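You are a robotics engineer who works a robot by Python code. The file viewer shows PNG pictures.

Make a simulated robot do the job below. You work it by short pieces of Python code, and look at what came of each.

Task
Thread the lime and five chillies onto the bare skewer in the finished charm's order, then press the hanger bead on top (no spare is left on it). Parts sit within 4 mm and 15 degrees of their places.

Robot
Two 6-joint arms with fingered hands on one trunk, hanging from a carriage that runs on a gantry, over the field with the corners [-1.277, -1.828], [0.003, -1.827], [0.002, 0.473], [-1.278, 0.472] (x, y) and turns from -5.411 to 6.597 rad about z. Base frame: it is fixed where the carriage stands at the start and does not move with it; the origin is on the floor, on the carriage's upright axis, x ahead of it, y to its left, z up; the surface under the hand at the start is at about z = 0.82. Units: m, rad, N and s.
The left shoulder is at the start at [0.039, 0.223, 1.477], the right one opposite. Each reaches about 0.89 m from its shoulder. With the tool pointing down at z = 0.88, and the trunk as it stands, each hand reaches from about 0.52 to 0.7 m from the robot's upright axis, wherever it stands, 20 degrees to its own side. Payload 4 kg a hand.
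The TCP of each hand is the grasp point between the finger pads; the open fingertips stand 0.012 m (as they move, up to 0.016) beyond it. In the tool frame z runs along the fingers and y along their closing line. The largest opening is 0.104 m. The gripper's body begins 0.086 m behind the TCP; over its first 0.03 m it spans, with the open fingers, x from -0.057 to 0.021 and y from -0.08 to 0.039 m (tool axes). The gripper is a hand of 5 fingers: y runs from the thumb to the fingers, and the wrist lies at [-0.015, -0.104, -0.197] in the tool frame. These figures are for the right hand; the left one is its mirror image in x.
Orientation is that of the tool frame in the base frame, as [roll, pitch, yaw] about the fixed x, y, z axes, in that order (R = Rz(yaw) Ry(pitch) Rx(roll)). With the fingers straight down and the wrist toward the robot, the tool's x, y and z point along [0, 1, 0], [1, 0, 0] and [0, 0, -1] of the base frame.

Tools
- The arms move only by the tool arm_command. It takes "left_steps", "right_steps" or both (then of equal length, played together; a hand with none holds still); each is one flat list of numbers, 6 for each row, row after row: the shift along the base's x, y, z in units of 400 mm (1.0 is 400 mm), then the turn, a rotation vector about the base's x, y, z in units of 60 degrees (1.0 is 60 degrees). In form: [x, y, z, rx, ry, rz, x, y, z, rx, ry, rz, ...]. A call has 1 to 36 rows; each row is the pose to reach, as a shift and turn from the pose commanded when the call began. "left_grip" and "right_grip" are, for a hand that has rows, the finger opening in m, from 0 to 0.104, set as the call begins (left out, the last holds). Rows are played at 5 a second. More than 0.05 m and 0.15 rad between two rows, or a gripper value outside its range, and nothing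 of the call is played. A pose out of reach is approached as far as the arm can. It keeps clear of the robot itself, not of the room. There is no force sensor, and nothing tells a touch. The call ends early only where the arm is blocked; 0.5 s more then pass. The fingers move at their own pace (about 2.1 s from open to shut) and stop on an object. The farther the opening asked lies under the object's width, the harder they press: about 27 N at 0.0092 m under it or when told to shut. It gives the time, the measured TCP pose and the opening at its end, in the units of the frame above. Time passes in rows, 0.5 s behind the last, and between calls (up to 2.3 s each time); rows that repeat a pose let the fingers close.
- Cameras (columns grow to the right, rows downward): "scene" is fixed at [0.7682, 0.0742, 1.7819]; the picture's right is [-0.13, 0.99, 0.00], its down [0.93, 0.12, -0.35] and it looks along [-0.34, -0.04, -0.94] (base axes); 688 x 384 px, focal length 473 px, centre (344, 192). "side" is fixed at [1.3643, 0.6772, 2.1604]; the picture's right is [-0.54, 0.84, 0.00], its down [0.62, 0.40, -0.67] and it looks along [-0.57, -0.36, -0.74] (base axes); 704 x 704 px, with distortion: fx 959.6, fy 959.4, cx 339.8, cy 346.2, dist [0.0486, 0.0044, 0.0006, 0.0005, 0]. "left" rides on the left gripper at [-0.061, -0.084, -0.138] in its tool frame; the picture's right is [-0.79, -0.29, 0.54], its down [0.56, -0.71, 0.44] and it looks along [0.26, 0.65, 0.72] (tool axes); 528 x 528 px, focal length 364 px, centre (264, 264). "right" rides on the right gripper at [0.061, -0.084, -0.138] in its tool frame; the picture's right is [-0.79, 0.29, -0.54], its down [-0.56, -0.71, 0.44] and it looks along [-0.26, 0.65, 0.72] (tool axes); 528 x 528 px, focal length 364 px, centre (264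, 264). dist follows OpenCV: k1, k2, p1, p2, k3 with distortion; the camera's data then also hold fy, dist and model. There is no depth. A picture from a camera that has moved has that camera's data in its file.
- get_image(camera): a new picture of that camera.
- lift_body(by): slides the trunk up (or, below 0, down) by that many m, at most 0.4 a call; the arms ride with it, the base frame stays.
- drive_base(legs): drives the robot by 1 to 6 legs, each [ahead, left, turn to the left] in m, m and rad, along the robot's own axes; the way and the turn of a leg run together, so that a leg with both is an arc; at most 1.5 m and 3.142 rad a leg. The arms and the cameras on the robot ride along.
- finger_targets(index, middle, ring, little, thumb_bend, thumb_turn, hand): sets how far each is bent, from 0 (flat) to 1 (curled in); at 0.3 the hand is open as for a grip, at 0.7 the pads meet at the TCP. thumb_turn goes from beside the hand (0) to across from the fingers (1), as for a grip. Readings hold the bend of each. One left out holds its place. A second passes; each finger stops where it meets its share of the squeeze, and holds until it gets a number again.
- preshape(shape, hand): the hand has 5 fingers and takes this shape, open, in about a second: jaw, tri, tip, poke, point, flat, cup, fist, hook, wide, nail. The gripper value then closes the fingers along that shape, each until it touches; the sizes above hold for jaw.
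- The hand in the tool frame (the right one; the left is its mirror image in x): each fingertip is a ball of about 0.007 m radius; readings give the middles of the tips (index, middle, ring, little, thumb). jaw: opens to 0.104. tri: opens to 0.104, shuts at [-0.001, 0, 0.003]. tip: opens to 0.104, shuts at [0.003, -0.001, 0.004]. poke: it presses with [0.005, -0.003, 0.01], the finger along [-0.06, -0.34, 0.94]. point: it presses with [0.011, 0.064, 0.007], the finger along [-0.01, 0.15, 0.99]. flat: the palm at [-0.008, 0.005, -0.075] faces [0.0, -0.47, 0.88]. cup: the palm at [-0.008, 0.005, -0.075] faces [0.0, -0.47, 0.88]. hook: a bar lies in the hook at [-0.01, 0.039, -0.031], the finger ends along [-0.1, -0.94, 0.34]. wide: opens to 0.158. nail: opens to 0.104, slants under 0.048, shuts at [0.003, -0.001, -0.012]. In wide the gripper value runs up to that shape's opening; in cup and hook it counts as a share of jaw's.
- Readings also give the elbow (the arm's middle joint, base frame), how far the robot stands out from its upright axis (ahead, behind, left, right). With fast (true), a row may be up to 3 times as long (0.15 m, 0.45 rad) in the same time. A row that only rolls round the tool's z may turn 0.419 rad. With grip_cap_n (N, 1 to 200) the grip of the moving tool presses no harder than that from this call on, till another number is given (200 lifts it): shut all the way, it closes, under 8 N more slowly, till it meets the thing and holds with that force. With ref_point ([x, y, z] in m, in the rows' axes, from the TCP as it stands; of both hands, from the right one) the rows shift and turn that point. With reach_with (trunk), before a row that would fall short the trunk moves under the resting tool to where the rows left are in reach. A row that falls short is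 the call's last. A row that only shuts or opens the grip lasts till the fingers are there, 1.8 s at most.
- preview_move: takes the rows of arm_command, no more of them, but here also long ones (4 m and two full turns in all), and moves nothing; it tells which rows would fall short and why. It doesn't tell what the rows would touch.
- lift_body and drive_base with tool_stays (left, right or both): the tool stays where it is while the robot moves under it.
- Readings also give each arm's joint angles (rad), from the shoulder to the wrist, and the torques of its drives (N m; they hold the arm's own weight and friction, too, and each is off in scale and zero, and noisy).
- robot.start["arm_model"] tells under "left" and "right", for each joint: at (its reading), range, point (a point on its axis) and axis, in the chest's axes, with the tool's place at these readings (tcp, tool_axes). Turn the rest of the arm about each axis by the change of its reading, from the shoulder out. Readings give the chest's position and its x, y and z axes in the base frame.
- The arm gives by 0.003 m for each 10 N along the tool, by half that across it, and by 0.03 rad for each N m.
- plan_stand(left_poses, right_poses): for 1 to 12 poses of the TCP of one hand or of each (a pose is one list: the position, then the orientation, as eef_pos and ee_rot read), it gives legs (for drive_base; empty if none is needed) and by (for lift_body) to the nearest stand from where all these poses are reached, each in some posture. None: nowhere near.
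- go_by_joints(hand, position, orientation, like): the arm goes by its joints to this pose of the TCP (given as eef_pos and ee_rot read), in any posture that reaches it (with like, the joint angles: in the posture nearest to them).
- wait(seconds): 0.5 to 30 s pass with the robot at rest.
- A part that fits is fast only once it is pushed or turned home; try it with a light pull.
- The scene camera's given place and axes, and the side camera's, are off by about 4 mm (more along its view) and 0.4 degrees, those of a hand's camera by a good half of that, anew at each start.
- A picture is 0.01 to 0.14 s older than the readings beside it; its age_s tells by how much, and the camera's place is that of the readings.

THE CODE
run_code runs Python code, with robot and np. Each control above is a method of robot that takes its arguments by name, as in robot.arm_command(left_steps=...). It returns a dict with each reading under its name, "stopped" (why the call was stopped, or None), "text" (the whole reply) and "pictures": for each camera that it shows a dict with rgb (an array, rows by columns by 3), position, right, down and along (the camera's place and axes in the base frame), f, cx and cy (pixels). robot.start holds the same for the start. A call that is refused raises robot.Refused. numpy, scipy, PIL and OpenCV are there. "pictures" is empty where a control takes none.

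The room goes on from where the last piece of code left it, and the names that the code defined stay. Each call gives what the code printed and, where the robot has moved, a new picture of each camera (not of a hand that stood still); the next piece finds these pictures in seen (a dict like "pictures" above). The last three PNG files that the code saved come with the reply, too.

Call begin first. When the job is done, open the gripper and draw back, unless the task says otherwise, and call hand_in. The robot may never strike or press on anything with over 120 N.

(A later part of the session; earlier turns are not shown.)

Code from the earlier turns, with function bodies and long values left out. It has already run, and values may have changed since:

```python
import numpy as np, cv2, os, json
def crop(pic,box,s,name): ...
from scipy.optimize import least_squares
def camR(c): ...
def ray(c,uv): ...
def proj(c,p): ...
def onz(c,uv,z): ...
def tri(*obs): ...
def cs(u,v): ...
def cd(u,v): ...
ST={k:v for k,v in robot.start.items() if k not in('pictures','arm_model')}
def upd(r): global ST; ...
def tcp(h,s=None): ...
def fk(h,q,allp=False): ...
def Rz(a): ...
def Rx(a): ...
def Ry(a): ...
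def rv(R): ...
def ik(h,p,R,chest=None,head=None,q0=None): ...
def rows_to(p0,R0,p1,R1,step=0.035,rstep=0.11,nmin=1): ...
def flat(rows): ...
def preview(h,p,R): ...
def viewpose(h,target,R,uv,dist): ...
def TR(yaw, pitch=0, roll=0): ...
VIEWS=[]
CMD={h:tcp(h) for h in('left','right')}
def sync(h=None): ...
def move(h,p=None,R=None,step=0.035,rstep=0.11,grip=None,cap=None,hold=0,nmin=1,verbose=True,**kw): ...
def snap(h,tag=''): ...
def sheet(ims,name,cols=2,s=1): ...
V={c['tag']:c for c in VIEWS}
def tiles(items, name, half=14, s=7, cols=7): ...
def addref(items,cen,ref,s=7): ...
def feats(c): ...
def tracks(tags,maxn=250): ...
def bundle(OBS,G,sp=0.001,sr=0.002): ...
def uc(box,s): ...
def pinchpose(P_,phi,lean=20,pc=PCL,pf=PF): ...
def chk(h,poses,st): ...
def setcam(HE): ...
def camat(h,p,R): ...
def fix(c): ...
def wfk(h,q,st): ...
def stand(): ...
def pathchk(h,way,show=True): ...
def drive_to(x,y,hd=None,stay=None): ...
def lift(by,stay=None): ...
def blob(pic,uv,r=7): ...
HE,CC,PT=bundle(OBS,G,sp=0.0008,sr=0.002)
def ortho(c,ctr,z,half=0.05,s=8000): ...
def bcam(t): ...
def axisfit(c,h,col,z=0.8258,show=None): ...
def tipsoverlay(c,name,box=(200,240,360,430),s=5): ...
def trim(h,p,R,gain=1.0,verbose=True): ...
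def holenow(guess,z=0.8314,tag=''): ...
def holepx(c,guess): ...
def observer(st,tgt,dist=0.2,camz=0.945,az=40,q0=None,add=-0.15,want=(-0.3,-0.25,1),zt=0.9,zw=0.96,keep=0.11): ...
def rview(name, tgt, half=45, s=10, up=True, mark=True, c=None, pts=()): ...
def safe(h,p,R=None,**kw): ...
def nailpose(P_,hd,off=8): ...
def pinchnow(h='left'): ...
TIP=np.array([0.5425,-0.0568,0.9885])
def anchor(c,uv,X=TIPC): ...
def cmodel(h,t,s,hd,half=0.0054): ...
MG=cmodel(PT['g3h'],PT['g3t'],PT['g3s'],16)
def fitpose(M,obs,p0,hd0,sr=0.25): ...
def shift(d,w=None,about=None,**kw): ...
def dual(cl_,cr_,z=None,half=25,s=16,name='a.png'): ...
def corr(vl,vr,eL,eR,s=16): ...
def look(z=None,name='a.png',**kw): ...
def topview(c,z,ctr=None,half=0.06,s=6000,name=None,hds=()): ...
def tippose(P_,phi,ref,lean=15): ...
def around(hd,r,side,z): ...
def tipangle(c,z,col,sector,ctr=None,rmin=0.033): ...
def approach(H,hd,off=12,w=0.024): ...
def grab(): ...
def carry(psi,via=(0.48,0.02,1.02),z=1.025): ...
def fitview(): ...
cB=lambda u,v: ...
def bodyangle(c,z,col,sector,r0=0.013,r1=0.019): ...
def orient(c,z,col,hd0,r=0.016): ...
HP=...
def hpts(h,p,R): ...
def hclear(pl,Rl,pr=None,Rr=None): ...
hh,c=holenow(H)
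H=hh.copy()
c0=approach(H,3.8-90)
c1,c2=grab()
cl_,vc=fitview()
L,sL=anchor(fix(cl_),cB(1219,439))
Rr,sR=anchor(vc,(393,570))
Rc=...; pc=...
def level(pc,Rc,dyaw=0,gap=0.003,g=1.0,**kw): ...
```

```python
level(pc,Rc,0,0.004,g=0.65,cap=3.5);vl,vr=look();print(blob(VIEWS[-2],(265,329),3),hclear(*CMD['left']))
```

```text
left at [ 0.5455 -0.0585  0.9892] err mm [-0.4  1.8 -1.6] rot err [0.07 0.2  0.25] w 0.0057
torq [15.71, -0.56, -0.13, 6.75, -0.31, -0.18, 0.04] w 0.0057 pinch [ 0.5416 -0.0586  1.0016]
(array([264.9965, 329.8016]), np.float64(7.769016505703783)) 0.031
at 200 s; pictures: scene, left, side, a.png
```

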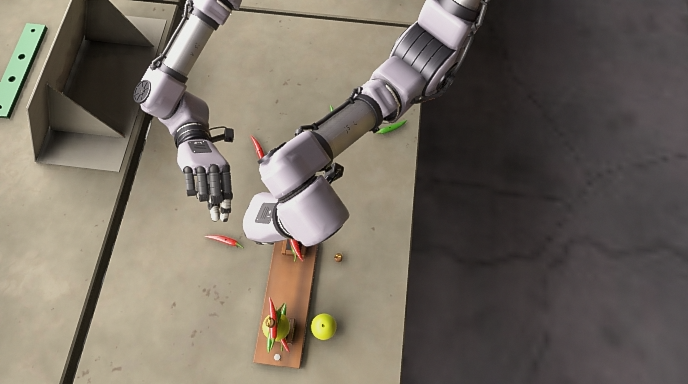

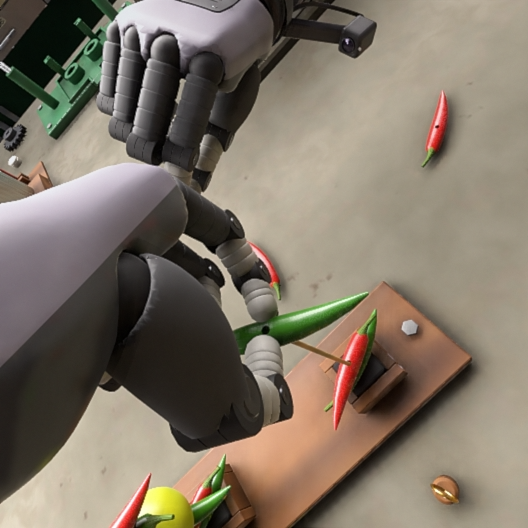

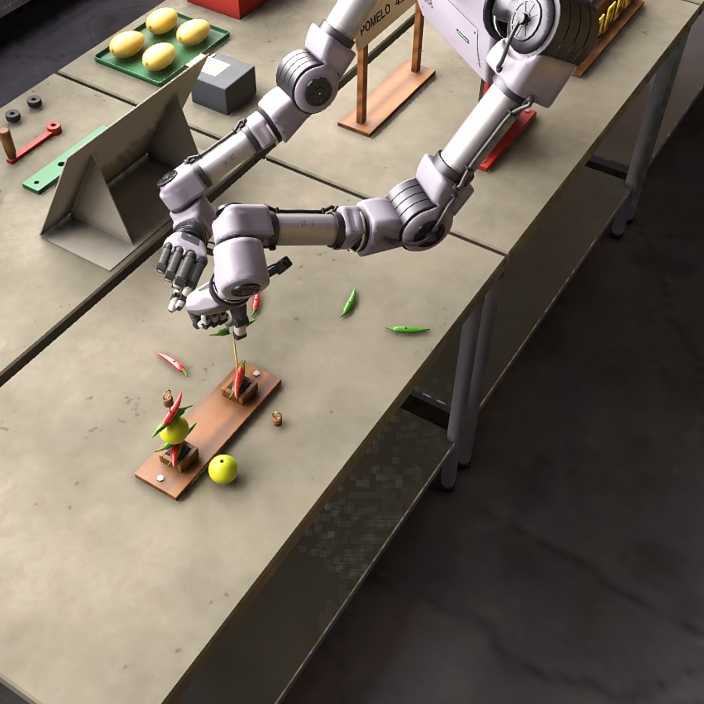

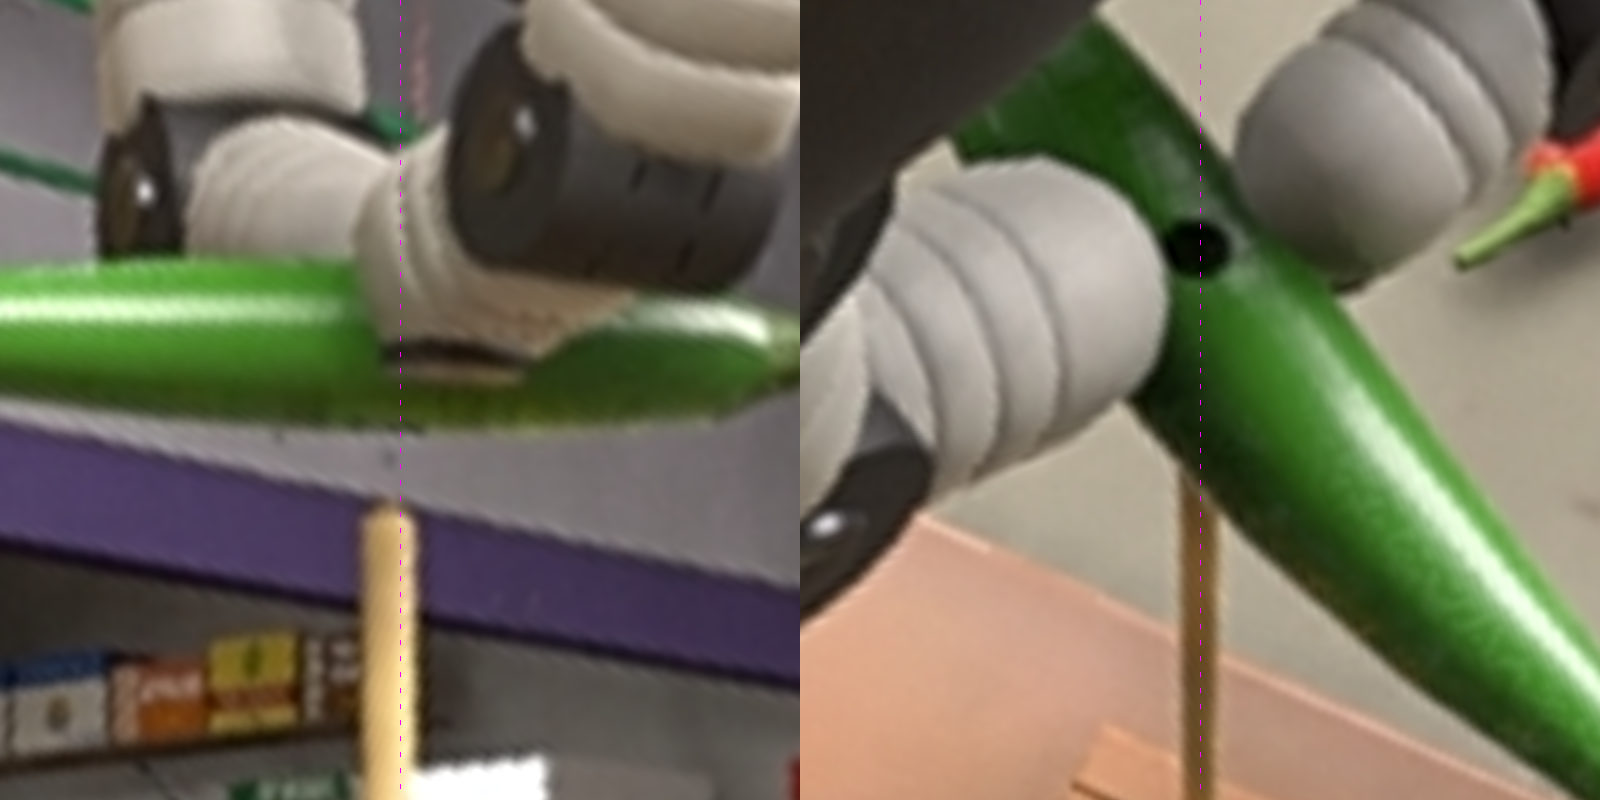

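```python
shift([0,0,-0.009],step=0.002,hold=1);vl,vr=look();print(blob(VIEWS[-2],(265,329),3))
```

```text
left at [ 0.5461 -0.0607  0.9804] err mm [ 0.2 -0.4 -1.4] rot err [0.07 0.2  0.25] w 0.0057
torq [15.16, 0.25, -0.02, 6.8, -0.29, 0.04, 0.15] w 0.0057 pinch [ 0.5422 -0.0608  0.9928]
(array([265.0519, 329.8811]), np.float64(7.69370886436122))
at 202 s; pictures: scene, left, side, a.png
```

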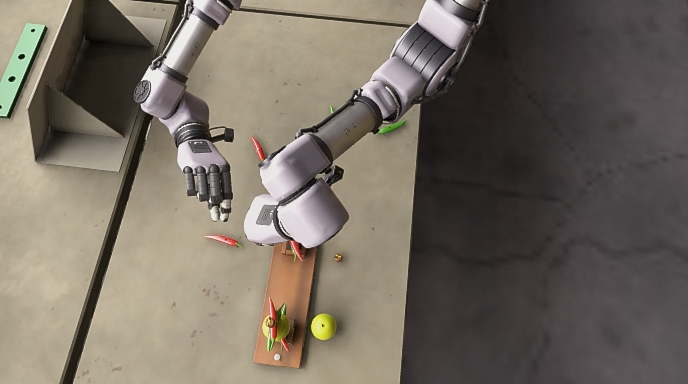

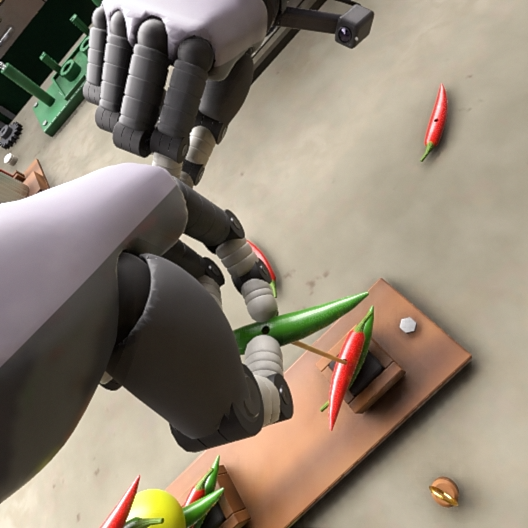

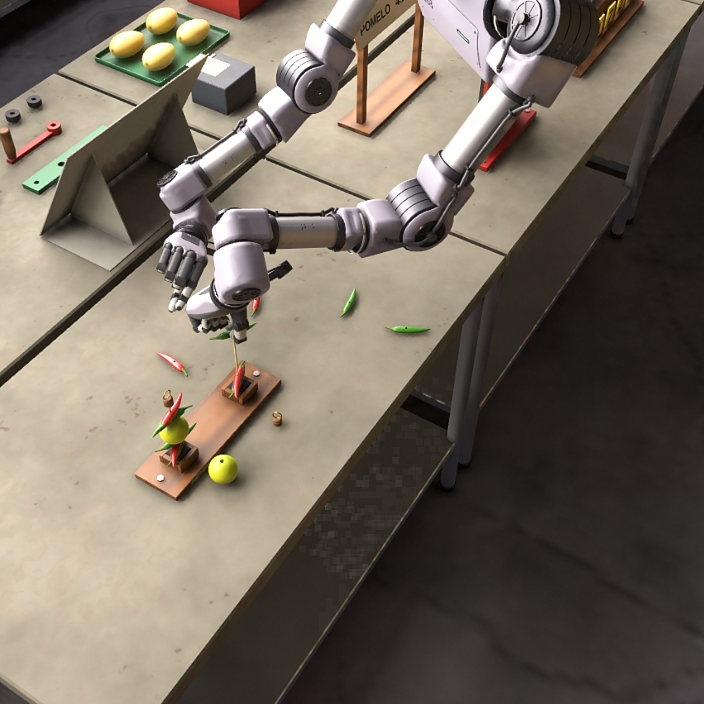

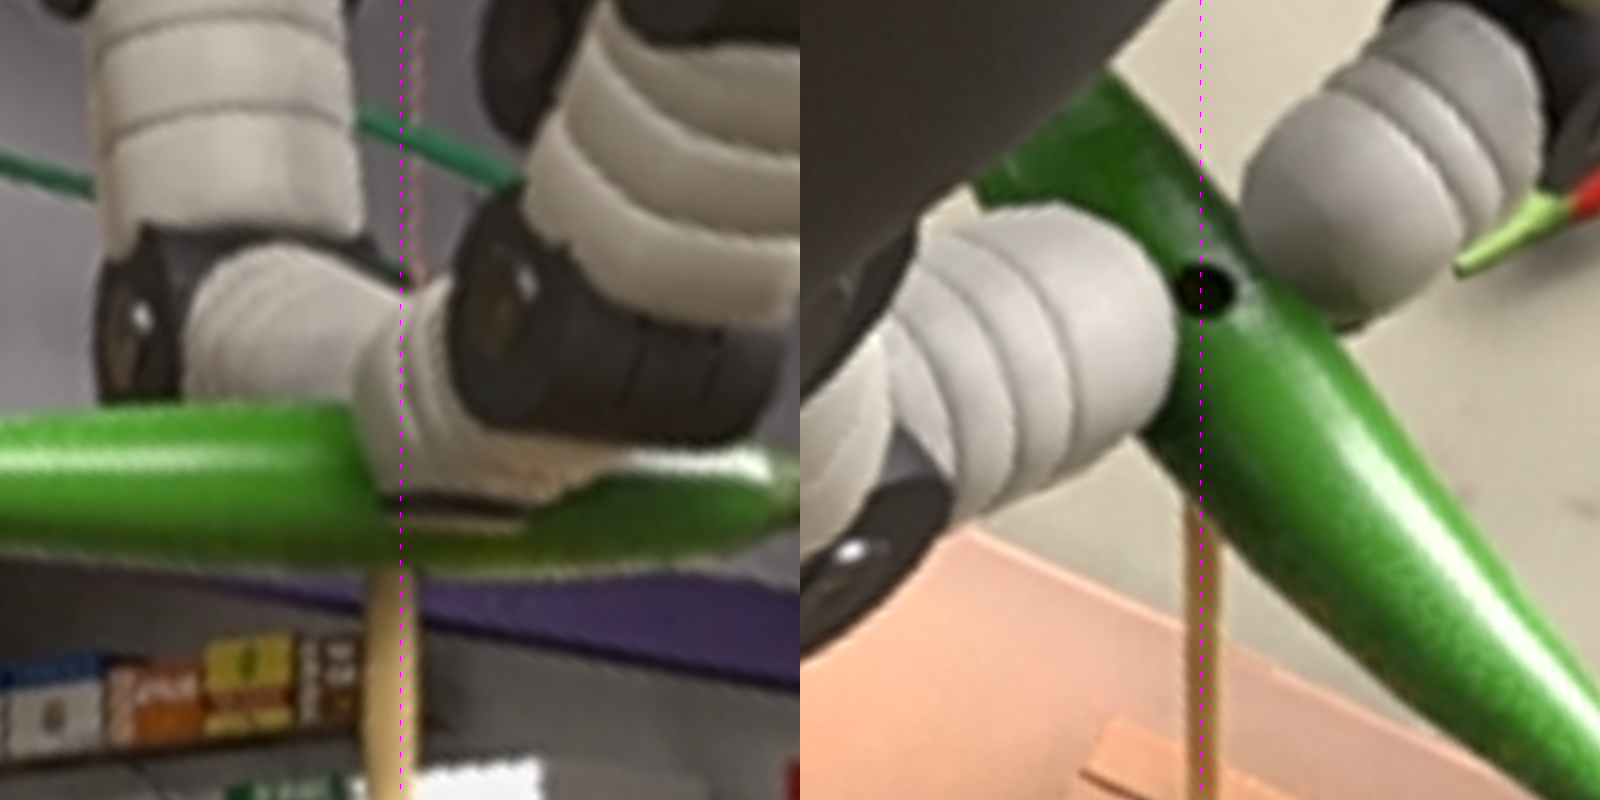

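```python
shift([0,0,-0.017],step=0.003,hold=1);vl,vr=look(z=0.985,name='b.png')
shift([0,0,-0.016],step=0.004,hold=1);vl,vr=look(z=0.985,half=50,s=8)
```

```text
left at [ 0.5459 -0.0589  0.9637] err mm [ 0.   1.4 -1.1] rot err [0.07 0.2  0.25] w 0.0057
torq [14.71, -1.06, -0.05, 7.12, -0.2, -0.01, 0.11] w 0.0057 pinch [ 0.542  -0.059   0.9761]
left at [ 0.5454 -0.0593  0.9491] err mm [-0.5  1.   0.3] rot err [0.07 0.2  0.25] w 0.0057
torq [15.33, -0.23, -0.49, 7.19, -0.19, 0.0, 0.11] w 0.0057 pinch [ 0.5415 -0.0594  0.9615]
at 204 s; pictures: scene, left, side, b.png, a.png
```

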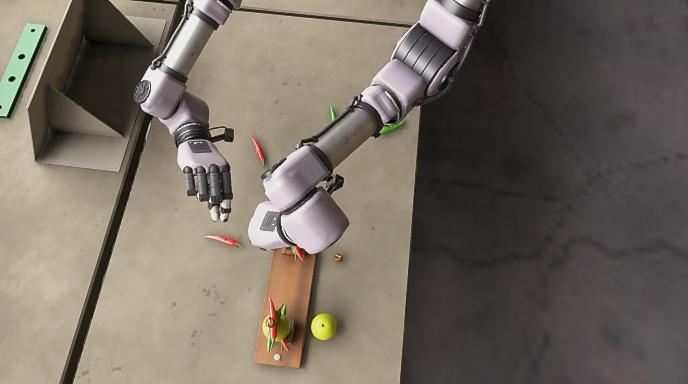

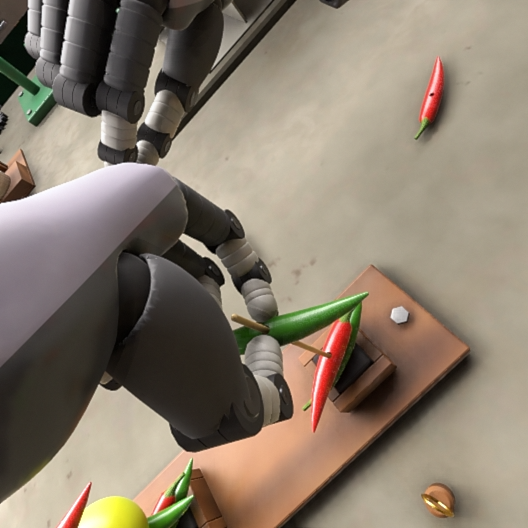

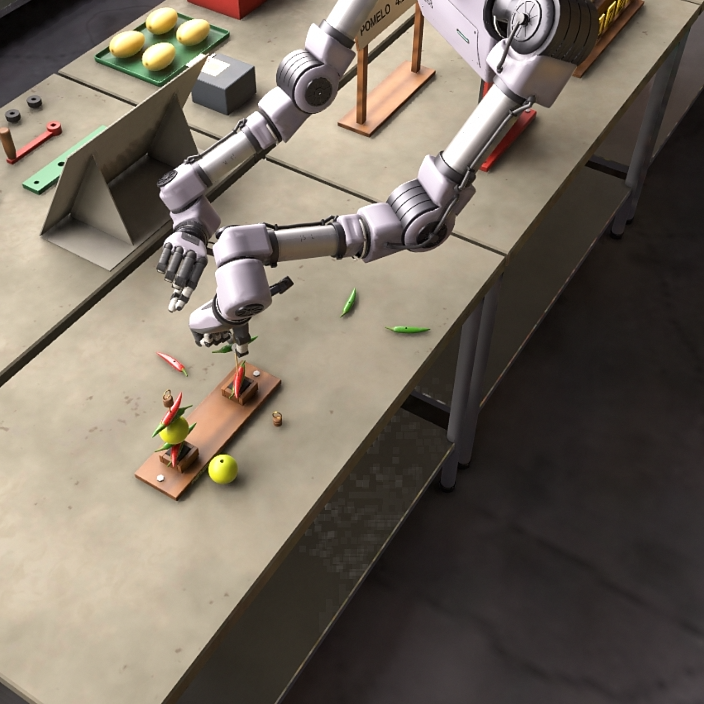

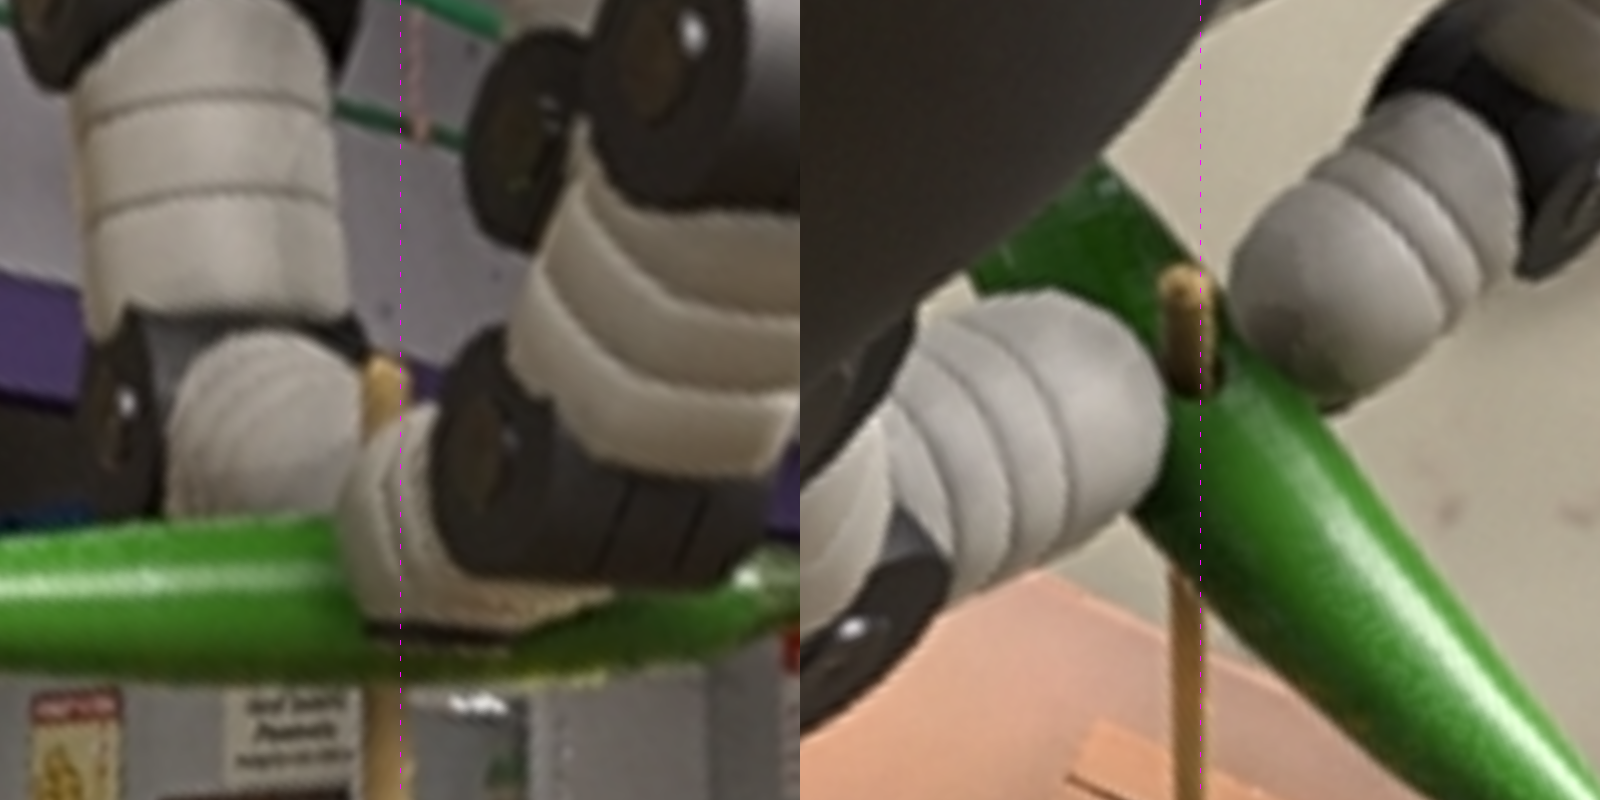

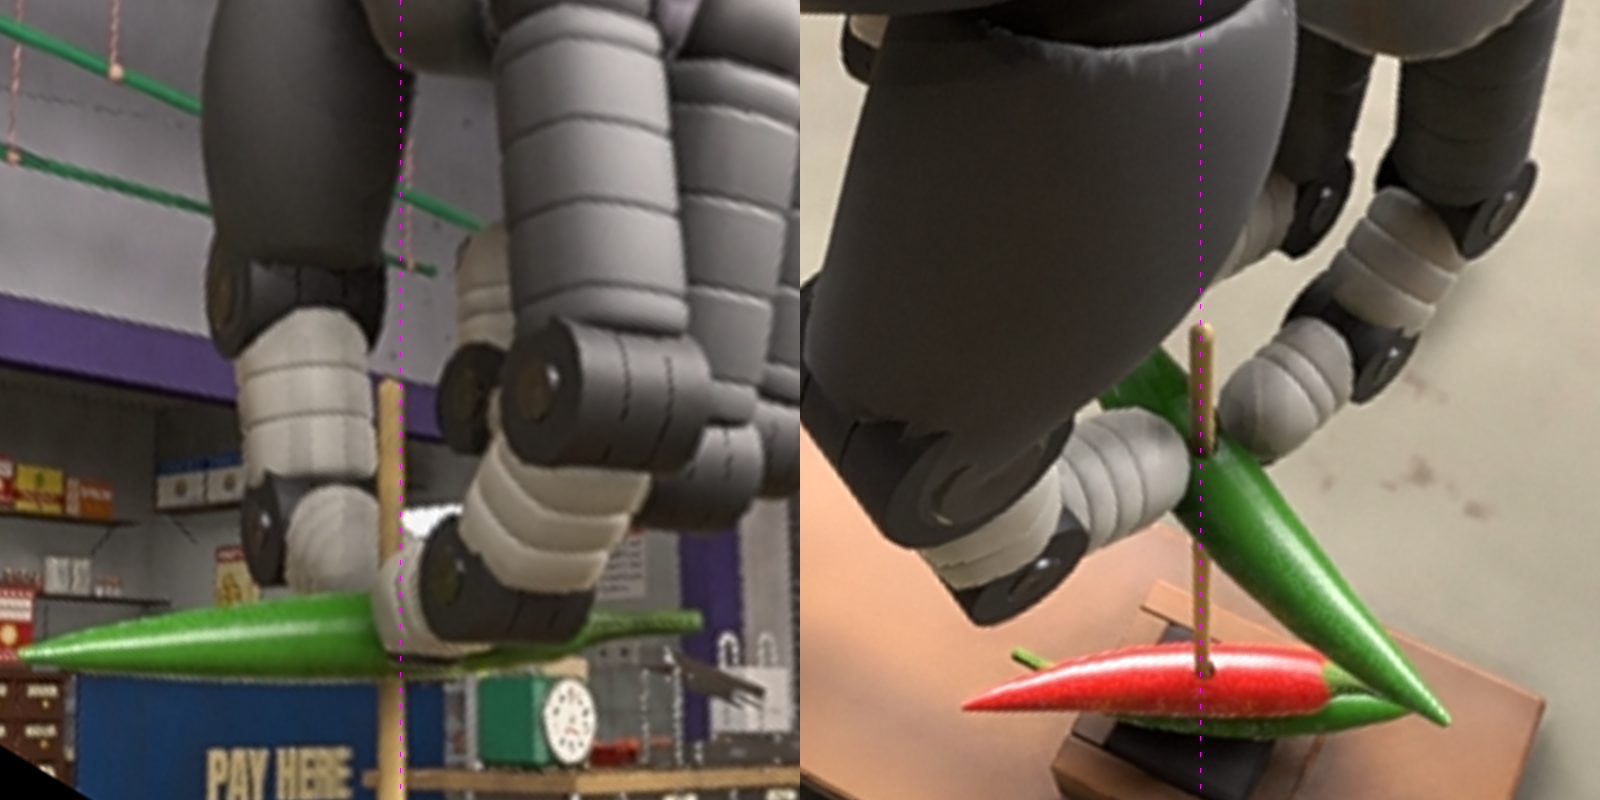

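```python
shift(corr(vl,vr,0,-7)+[0,0,-0.018],step=0.004,hold=1)
move('left',grip=0.022,hold=6)
shift([0,0,0.075],step=0.012)
safe('left',*nailpose([0.53,0.0,1.02],-70))
c=snap('left');cc=fix(c);sc=fix(snap('scene'))
sheet([topview(cc,0.885,hds=[-13.6]),topview(sc,0.885,hds=[-13.6])],'a.png')
```

```text
left at [ 0.546  -0.0599  0.9296] err mm [-0.1  0.8 -1.2] rot err [0.07 0.2  0.25] w 0.0062
left at [ 0.5462 -0.06    0.9301] err mm [ 0.1  0.7 -0.7] rot err [0.07 0.2  0.25] w 0.0222
left at [ 0.5464 -0.0598  1.0055] err mm [ 0.3  0.9 -0.3] rot err [-0.07  0.12  0.14] w 0.0222
left at [0.5348 0.0034 1.006 ] err mm [ 0.9  2.1 -1.6] rot err [-0.39 -0.08 -0.1 ] w 0.0222
at 212 s; pictures: scene, left, side, a.png
```

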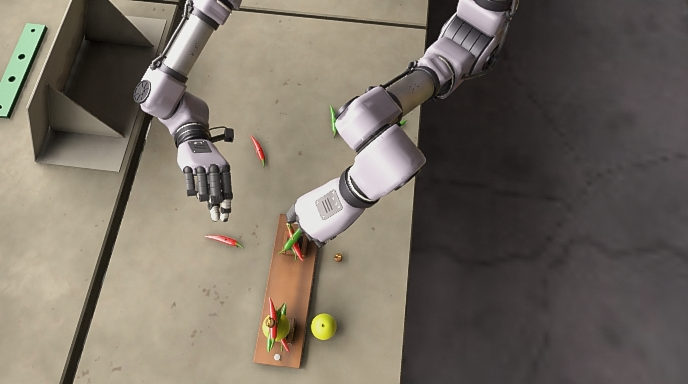

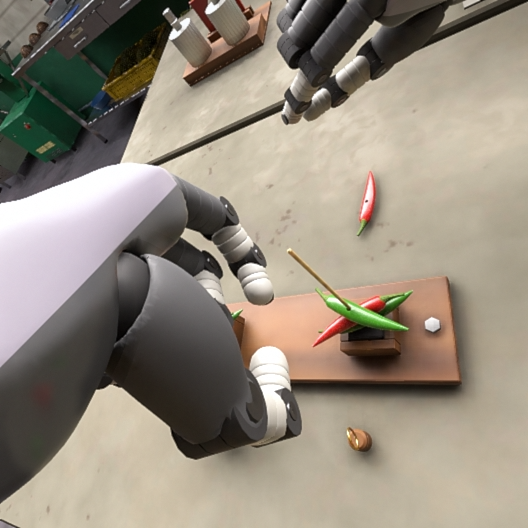

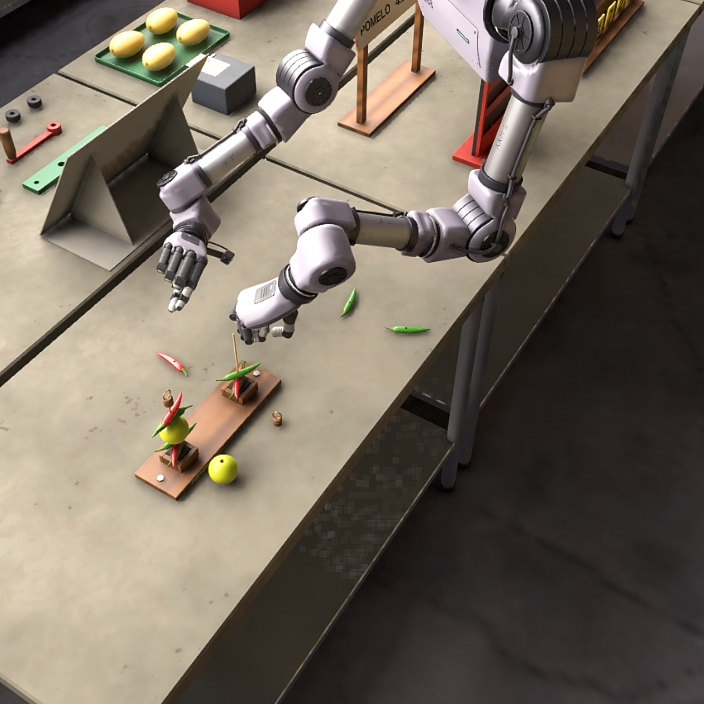

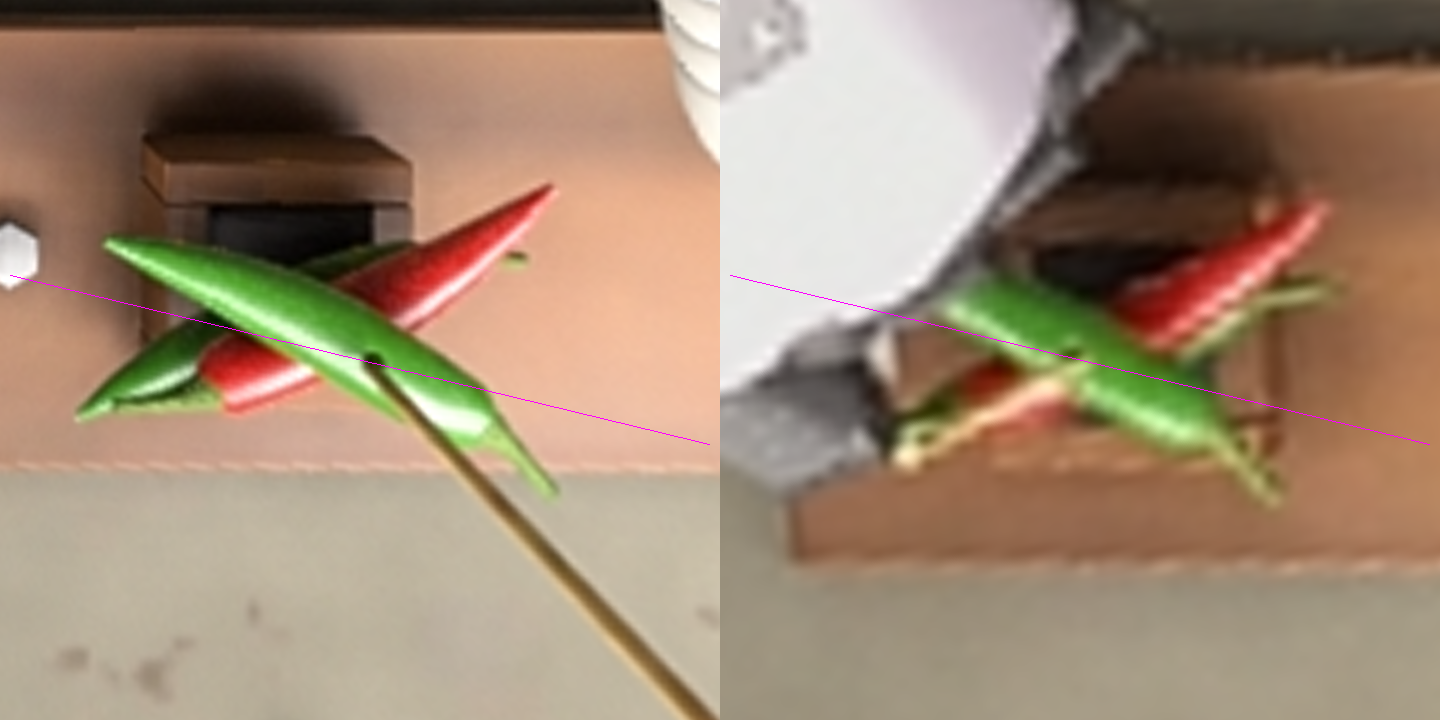

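```python
upd(robot.preshape(shape='tip',hand='left'));move('left',grip=0.05,hold=3,verbose=False);print(ST['left_fingertips'])
INDEX5=np.array([-0.0084,0.031,0.0038])
wp=[tippose(around(-28,0.023,-0.021,1.02),-100,INDEX5),tippose(around(-28,0.020,-0.021,0.91),-100,INDEX5),tippose(around(-28,0.017,-0.020,0.8875),-100,INDEX5)]
print([hclear(*w) for w in wp],[np.linalg.norm((hpts('left',*w)-TIP)[:16,:2],axis=1).round(3)-HP[:16,3] for w in wp[2:]])
safe('left',*wp[0]);safe('left',*wp[1],step=0.015);vl,vr=look(z=0.97,half=80,s=5,name='b.png')
```

```text
[[-0.0072, 0.0314, 0.0044], [0.0096, -0.0032, -0.047], [0.026, -0.007, -0.0547], [0.042, -0.0099, -0.0619], [0.0006, -0.0336, 0.0031]]
[np.float64(0.055), np.float64(0.06), np.float64(0.066)] [array([0.001, 0.016, 0.031, 0.025, 0.03 , 0.046, 0.062, 0.039, 0.053, 0.068, 0.014, 0.033, 0.037, 0.029, 0.015, 0.048])]
left at [ 0.5605 -0.0507  1.0204] err mm [ 0.9  3.9 -2.2] rot err [0.06 0.01 0.11] w 0.0499
left at [ 0.5569 -0.0513  0.9111] err mm [-0.   1.9 -1.5] rot err [0.06 0.01 0.22] w 0.0499
torq [14.84, 2.02, -0.37, 6.98, -0.1, -0.14, 0.2] w 0.0499 pinch [ 0.5562 -0.0511  0.9241]
at 218 s; pictures: scene, left, side, b.png
```

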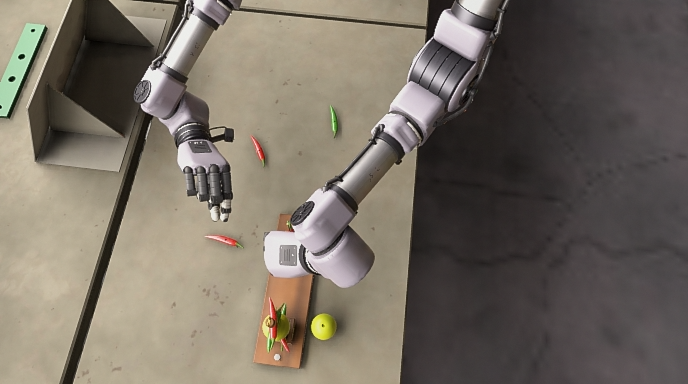

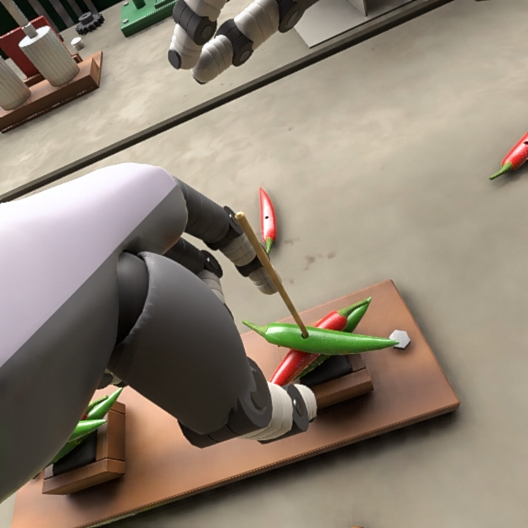

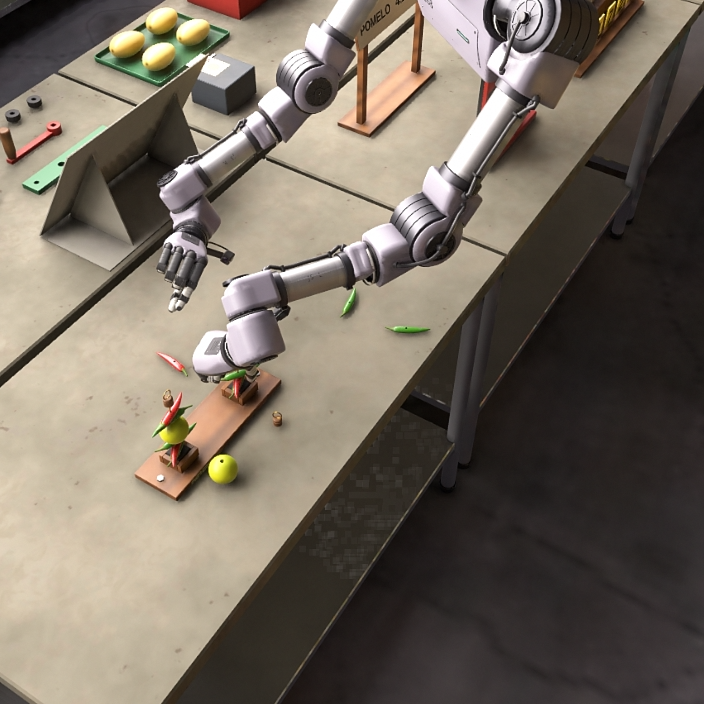

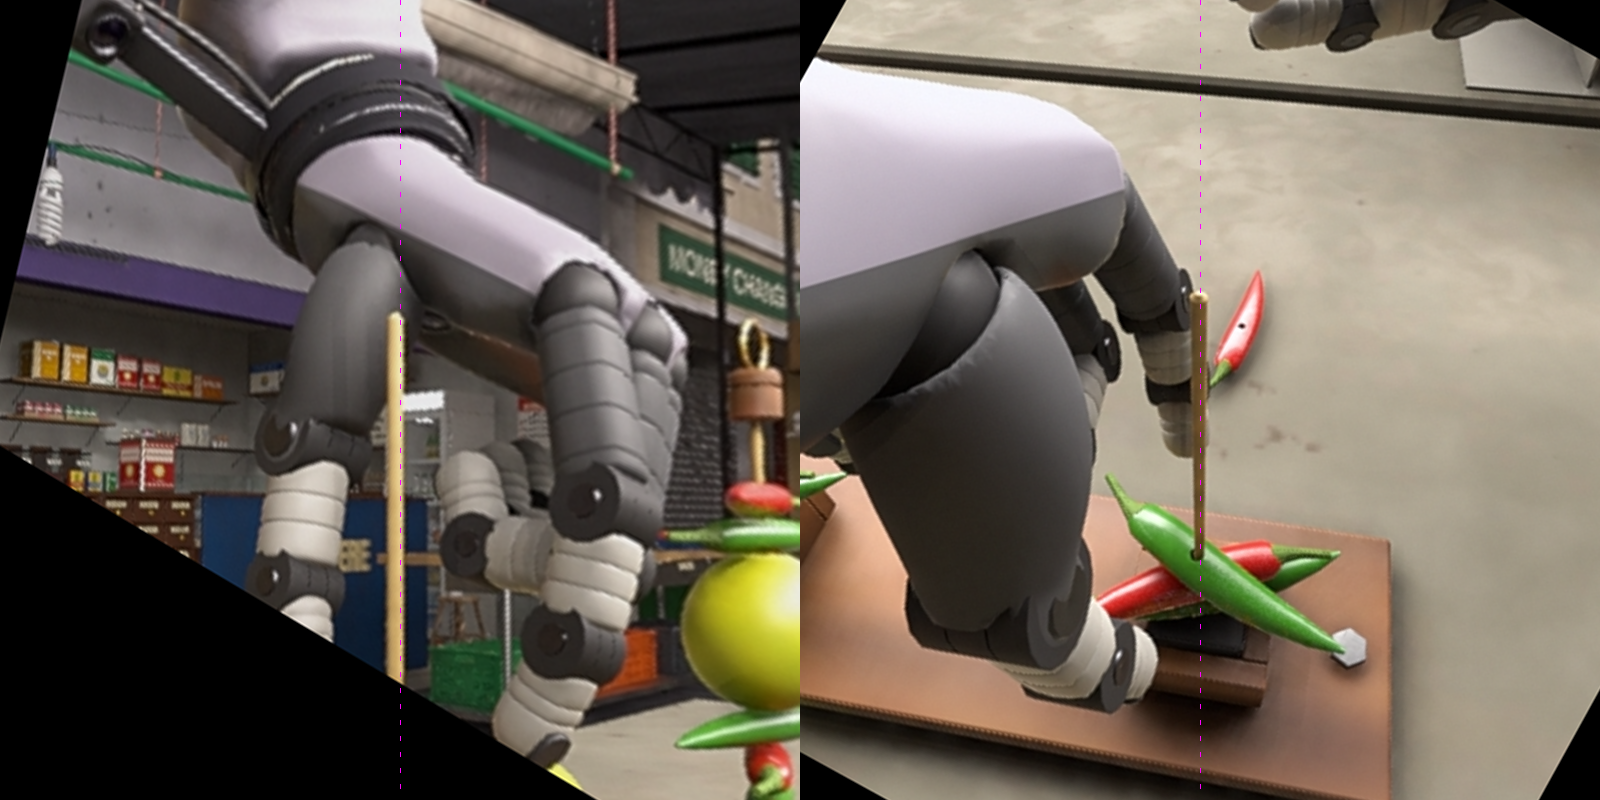

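```python
move('left',*wp[2],step=0.007);c=snap('left');print(tipangle(fix(c),0.885,'g',150))
dirn=np.array([np.cos(np.radians(65)),np.sin(np.radians(65)),0])
shift(dirn*0.003,step=0.002,verbose=False)
for i in range(12):
    c=snap('left');ta=tipangle(fix(c),0.885,'g',148);print(i,ta)
    if ta[0]>170: break
    shift(dirn*0.0011,nmin=2,verbose=False)
topview(fix(c),0.885,hds=[-7.4],name='a.png');
```

```text
left at [ 0.5539 -0.0491  0.8899] err mm [-0.8  1.8 -0.2] rot err [0.06 0.01 0.22] w 0.0499
(np.float64(154.8), np.float64(0.0453))
0 (np.float64(155.7), np.float64(0.0451))
1 (np.float64(155.3), np.float64(0.0453))
2 (np.float64(153.9), np.float64(0.0454))
3 (np.float64(153.8), np.float64(0.0454))
4 (np.float64(157.0), np.float64(0.0447))
5 (np.float64(163.1), np.float64(0.0457))
6 (np.float64(169.5), np.float64(0.0452))
7 (np.float64(168.6), np.float64(0.0463))
8 (np.float64(175.1), np.float64(0.0461))
at 226 s; pictures: scene, left, side, a.png
```

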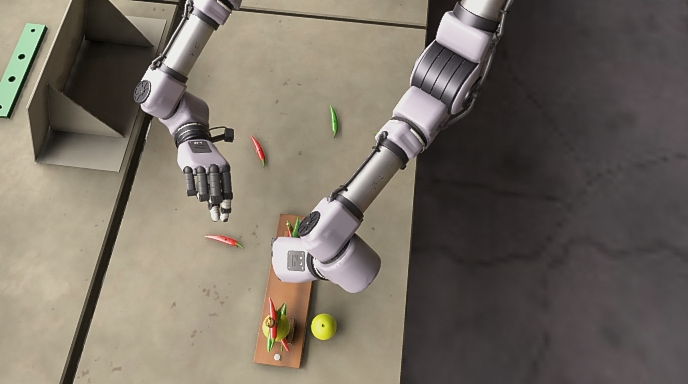

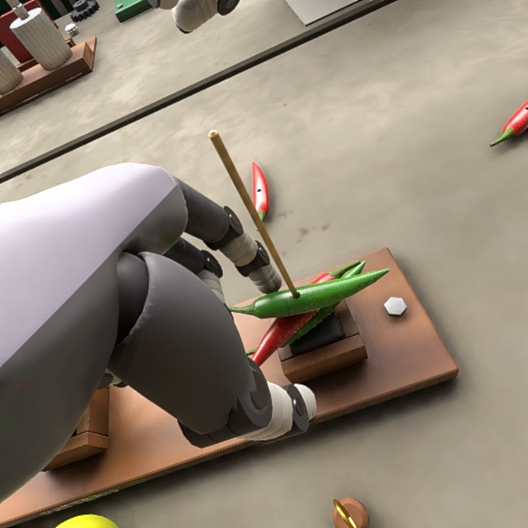

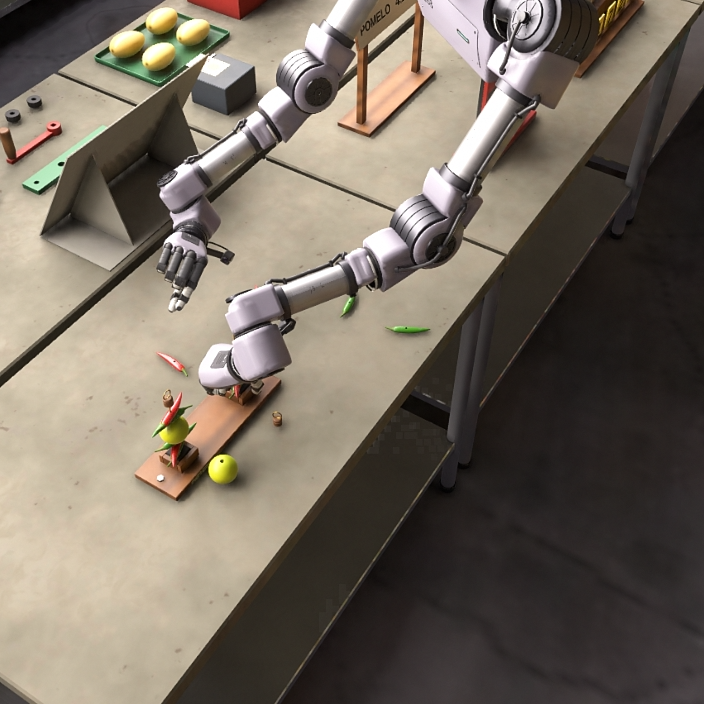

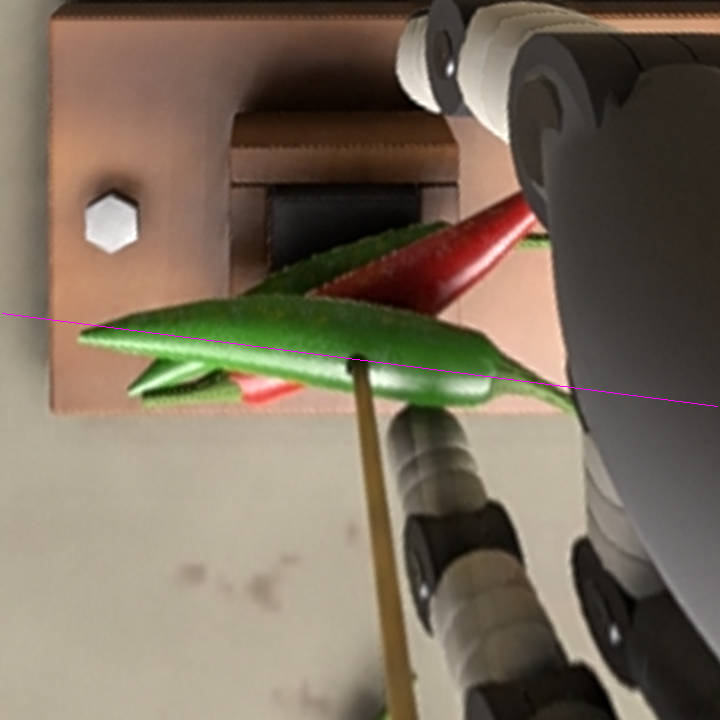

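```python
shift(-dirn*0.005+[0.003,0,0.002],step=0.004,verbose=False)
shift([0.006,0,0.135],step=0.02)
upd(robot.preshape(shape='tri',hand='left'));move('left',grip=0.05,hold=3,verbose=False);print(ST['left_fingertips'])
LH=PT['limehole'].copy()
for psi in(0,-15,-30):
    print(psi,[(ik('left',[LH[0],LH[1],z],TR(psi))[0].round(2),round(ik('left',[LH[0],LH[1],z],TR(psi))[1],4)) for z in(0.845,1.04)])
safe('left',[0.56,0.02,1.04],TR(-60));V['m0']=snap('left','m0')
safe('left',[0.64,0.09,0.97],TR(-40));V['m1']=snap('left','m1')
sheet([V['m0'],V['m1']],'a.png')
```

```text
left at [ 0.5653 -0.0445  1.025 ] err mm [-1.3  0.2 -2.1] rot err [ 0.03 -0.23  0.41] w 0.0498
[[-0.008, 0.0322, 0.0043], [0.0102, 0.0325, 0.0032], [0.026, -0.007, -0.0547], [0.042, -0.0099, -0.0619], [0.0002, -0.0337, 0.0025]]
0 [(array([ 0.57,  0.01,  0.  ,  0.53, -0.58, -0.63,  0.99]), np.float64(0.0)), (array([ 0.49,  0.  ,  0.  ,  1.36, -0.35, -1.31,  0.59]), np.float64(0.0))]
-15 [(array([ 0.53,  0.04,  0.  ,  0.65, -0.28, -0.58,  0.52]), np.float64(0.0)), (array([ 0.47,  0.06,  0.  ,  1.42, -0.15, -1.28,  0.32]), np.float64(0.0))]
-30 [(array([ 0.53,  0.09,  0.  ,  0.7 ,  0.08, -0.59,  0.01]), np.float64(0.0)), (array([ 0.46,  0.13,  0.  ,  1.46,  0.08, -1.27,  0.06]), np.float64(0.0))]
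left at [0.5595 0.0202 1.0393] err mm [-0.5  0.2 -0.7] rot err [-0.44  0.01 -0.09] w 0.0498
left at [0.6403 0.0898 0.9706] err mm [ 0.3 -0.2  0.6] rot err [-0.49 -0.23  0.02] w 0.0498
at 234 s; pictures: scene, left, side, a.png
```

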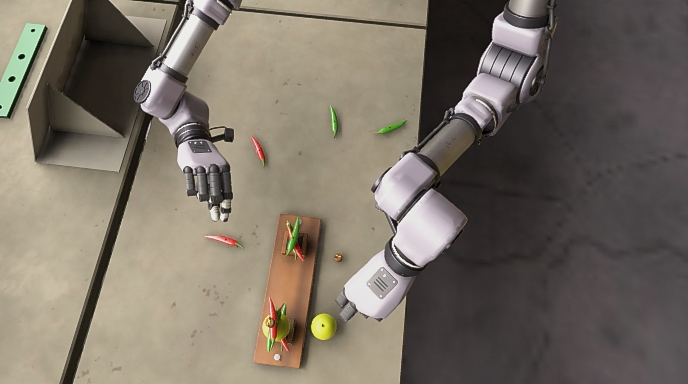

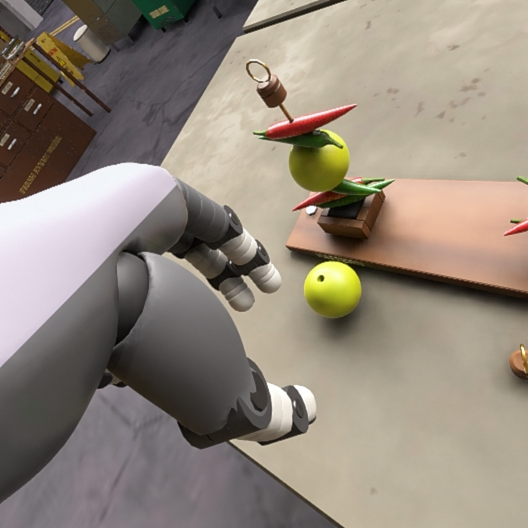

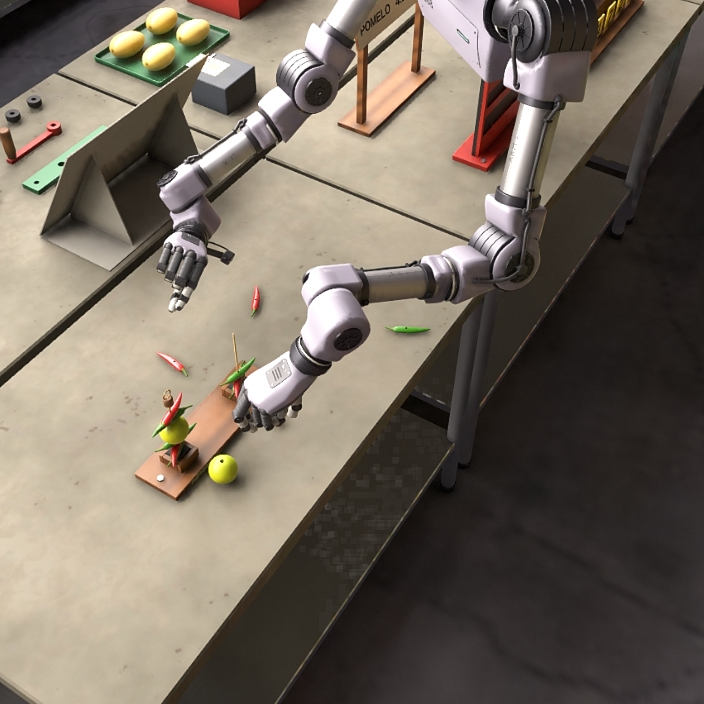

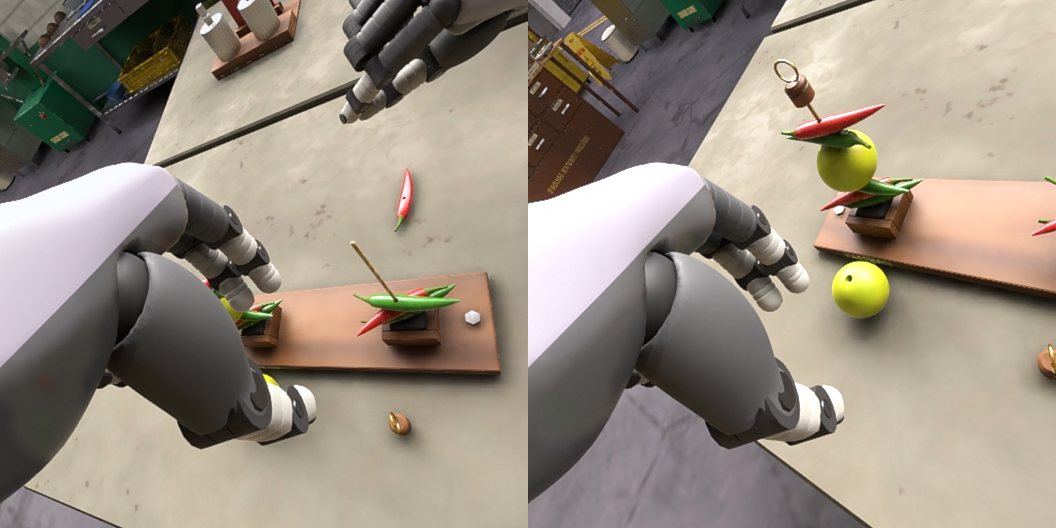

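```python
safe('left',[0.69,0.075,0.90],TR(-15),grip=0.075);V['m2']=snap('left','m2')
def limeedge(c,ctr,rad=0.024,thr=None):
    uv=proj(c,ctr);d=np.linalg.norm(ctr-c['position']);im=c['rgb'].astype(np.float32);sc_=(im[...,1]-im[...,2])/(im[...,1]+15)
    a=(ctr-c['position'])/d;e1=np.cross(a,[0,0,1.]);e1/=np.linalg.norm(e1);e2=np.cross(a,e1);out=[]
    for th in np.radians(np.arange(0,360,6)):
        rs=np.linspace(rad*0.72,rad*1.3,60);X=ctr+rs[:,None]*(np.cos(th)*e1+np.sin(th)*e2);u=proj(c,X).astype(np.float32)
        if u.min()<1 or u.max()>526: continue
        v=cv2.remap(sc_,u[None,:,0],u[None,:,1],cv2.INTER_LINEAR)[0];hi=np.median(v[:12]);lo=np.median(v[-10:])
        if hi<0.4 or hi-lo<0.25: continue
        k=np.nonzero(v<(hi+lo)/2)[0]
        if len(k) and k[0]>8: out.append(u[k[0]-1]+(u[k[0]]-u[k[0]-1])*(v[k[0]-1]-(hi+lo)/2)/(v[k[0]-1]-v[k[0]]))
    return np.array(out)
def tang(o,D,ctr,a,cz):
    S=np.array([1,1,a/cz]);oo=(o-ctr)*S;DD=D*S;DD=DD/np.linalg.norm(DD,axis=1,keepdims=True);return np.linalg.norm(np.cross(oo,DD),axis=1)-a
LC0=np.array([LH[0],LH[1],0.843]);cs_=[fix(V['m1']),fix(V['m2']),bcam('sk5'),bcam('l2'),bcam('sk0')]
E=[(c['position'],np.array([ray(c,u)[1] for u in limeedge(c,LC0)])) for c in cs_];print([len(e[1]) for e in E])
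s=least_squares(lambda x:np.concatenate([tang(o,D,x[:3],x[3],x[4]) for o,D in E])*1e3,np.r_[LC0,0.024,0.023],loss='soft_l1',f_scale=0.3);print(s.x,np.median(abs(s.fun)))
LCEN=s.x[:3];LA,LZ=s.x[3:]
hs=[(c,blob(c,proj(c,LH))) for c in cs_[:2]]
for (c,b),e in zip(hs,E):
    s1=least_squares(lambda x:tang(e[0],e[1],np.r_[x,LCEN[2]],LA,LZ)*1e3,LCEN[:2],loss='soft_l1',f_scale=0.3);print(b,onz(c,b[0],LCEN[2]+LZ),s1.x)
crop(V['m2'],(200,130,528,400),4,'a.png')
```

```text
left at [0.6909 0.0748 0.8992] err mm [ 0.9 -0.2 -0.8] rot err [ 0.   -0.21  0.11] w 0.0756
[42, 45, 58, 52, 60]
[0.696  0.023  0.8447 0.0241 0.0238] 0.3374565803112607
(array([320.9522, 277.777 ]), np.float64(5.516301722805656)) [0.6952 0.0235 0.8685] [0.6962 0.023 ]
(array([366.4529, 279.5609]), np.float64(8.760596460026285)) [0.6941 0.0228 0.8685] [0.6954 0.0227]
at 235 s; pictures: scene, left, side, a.png
```

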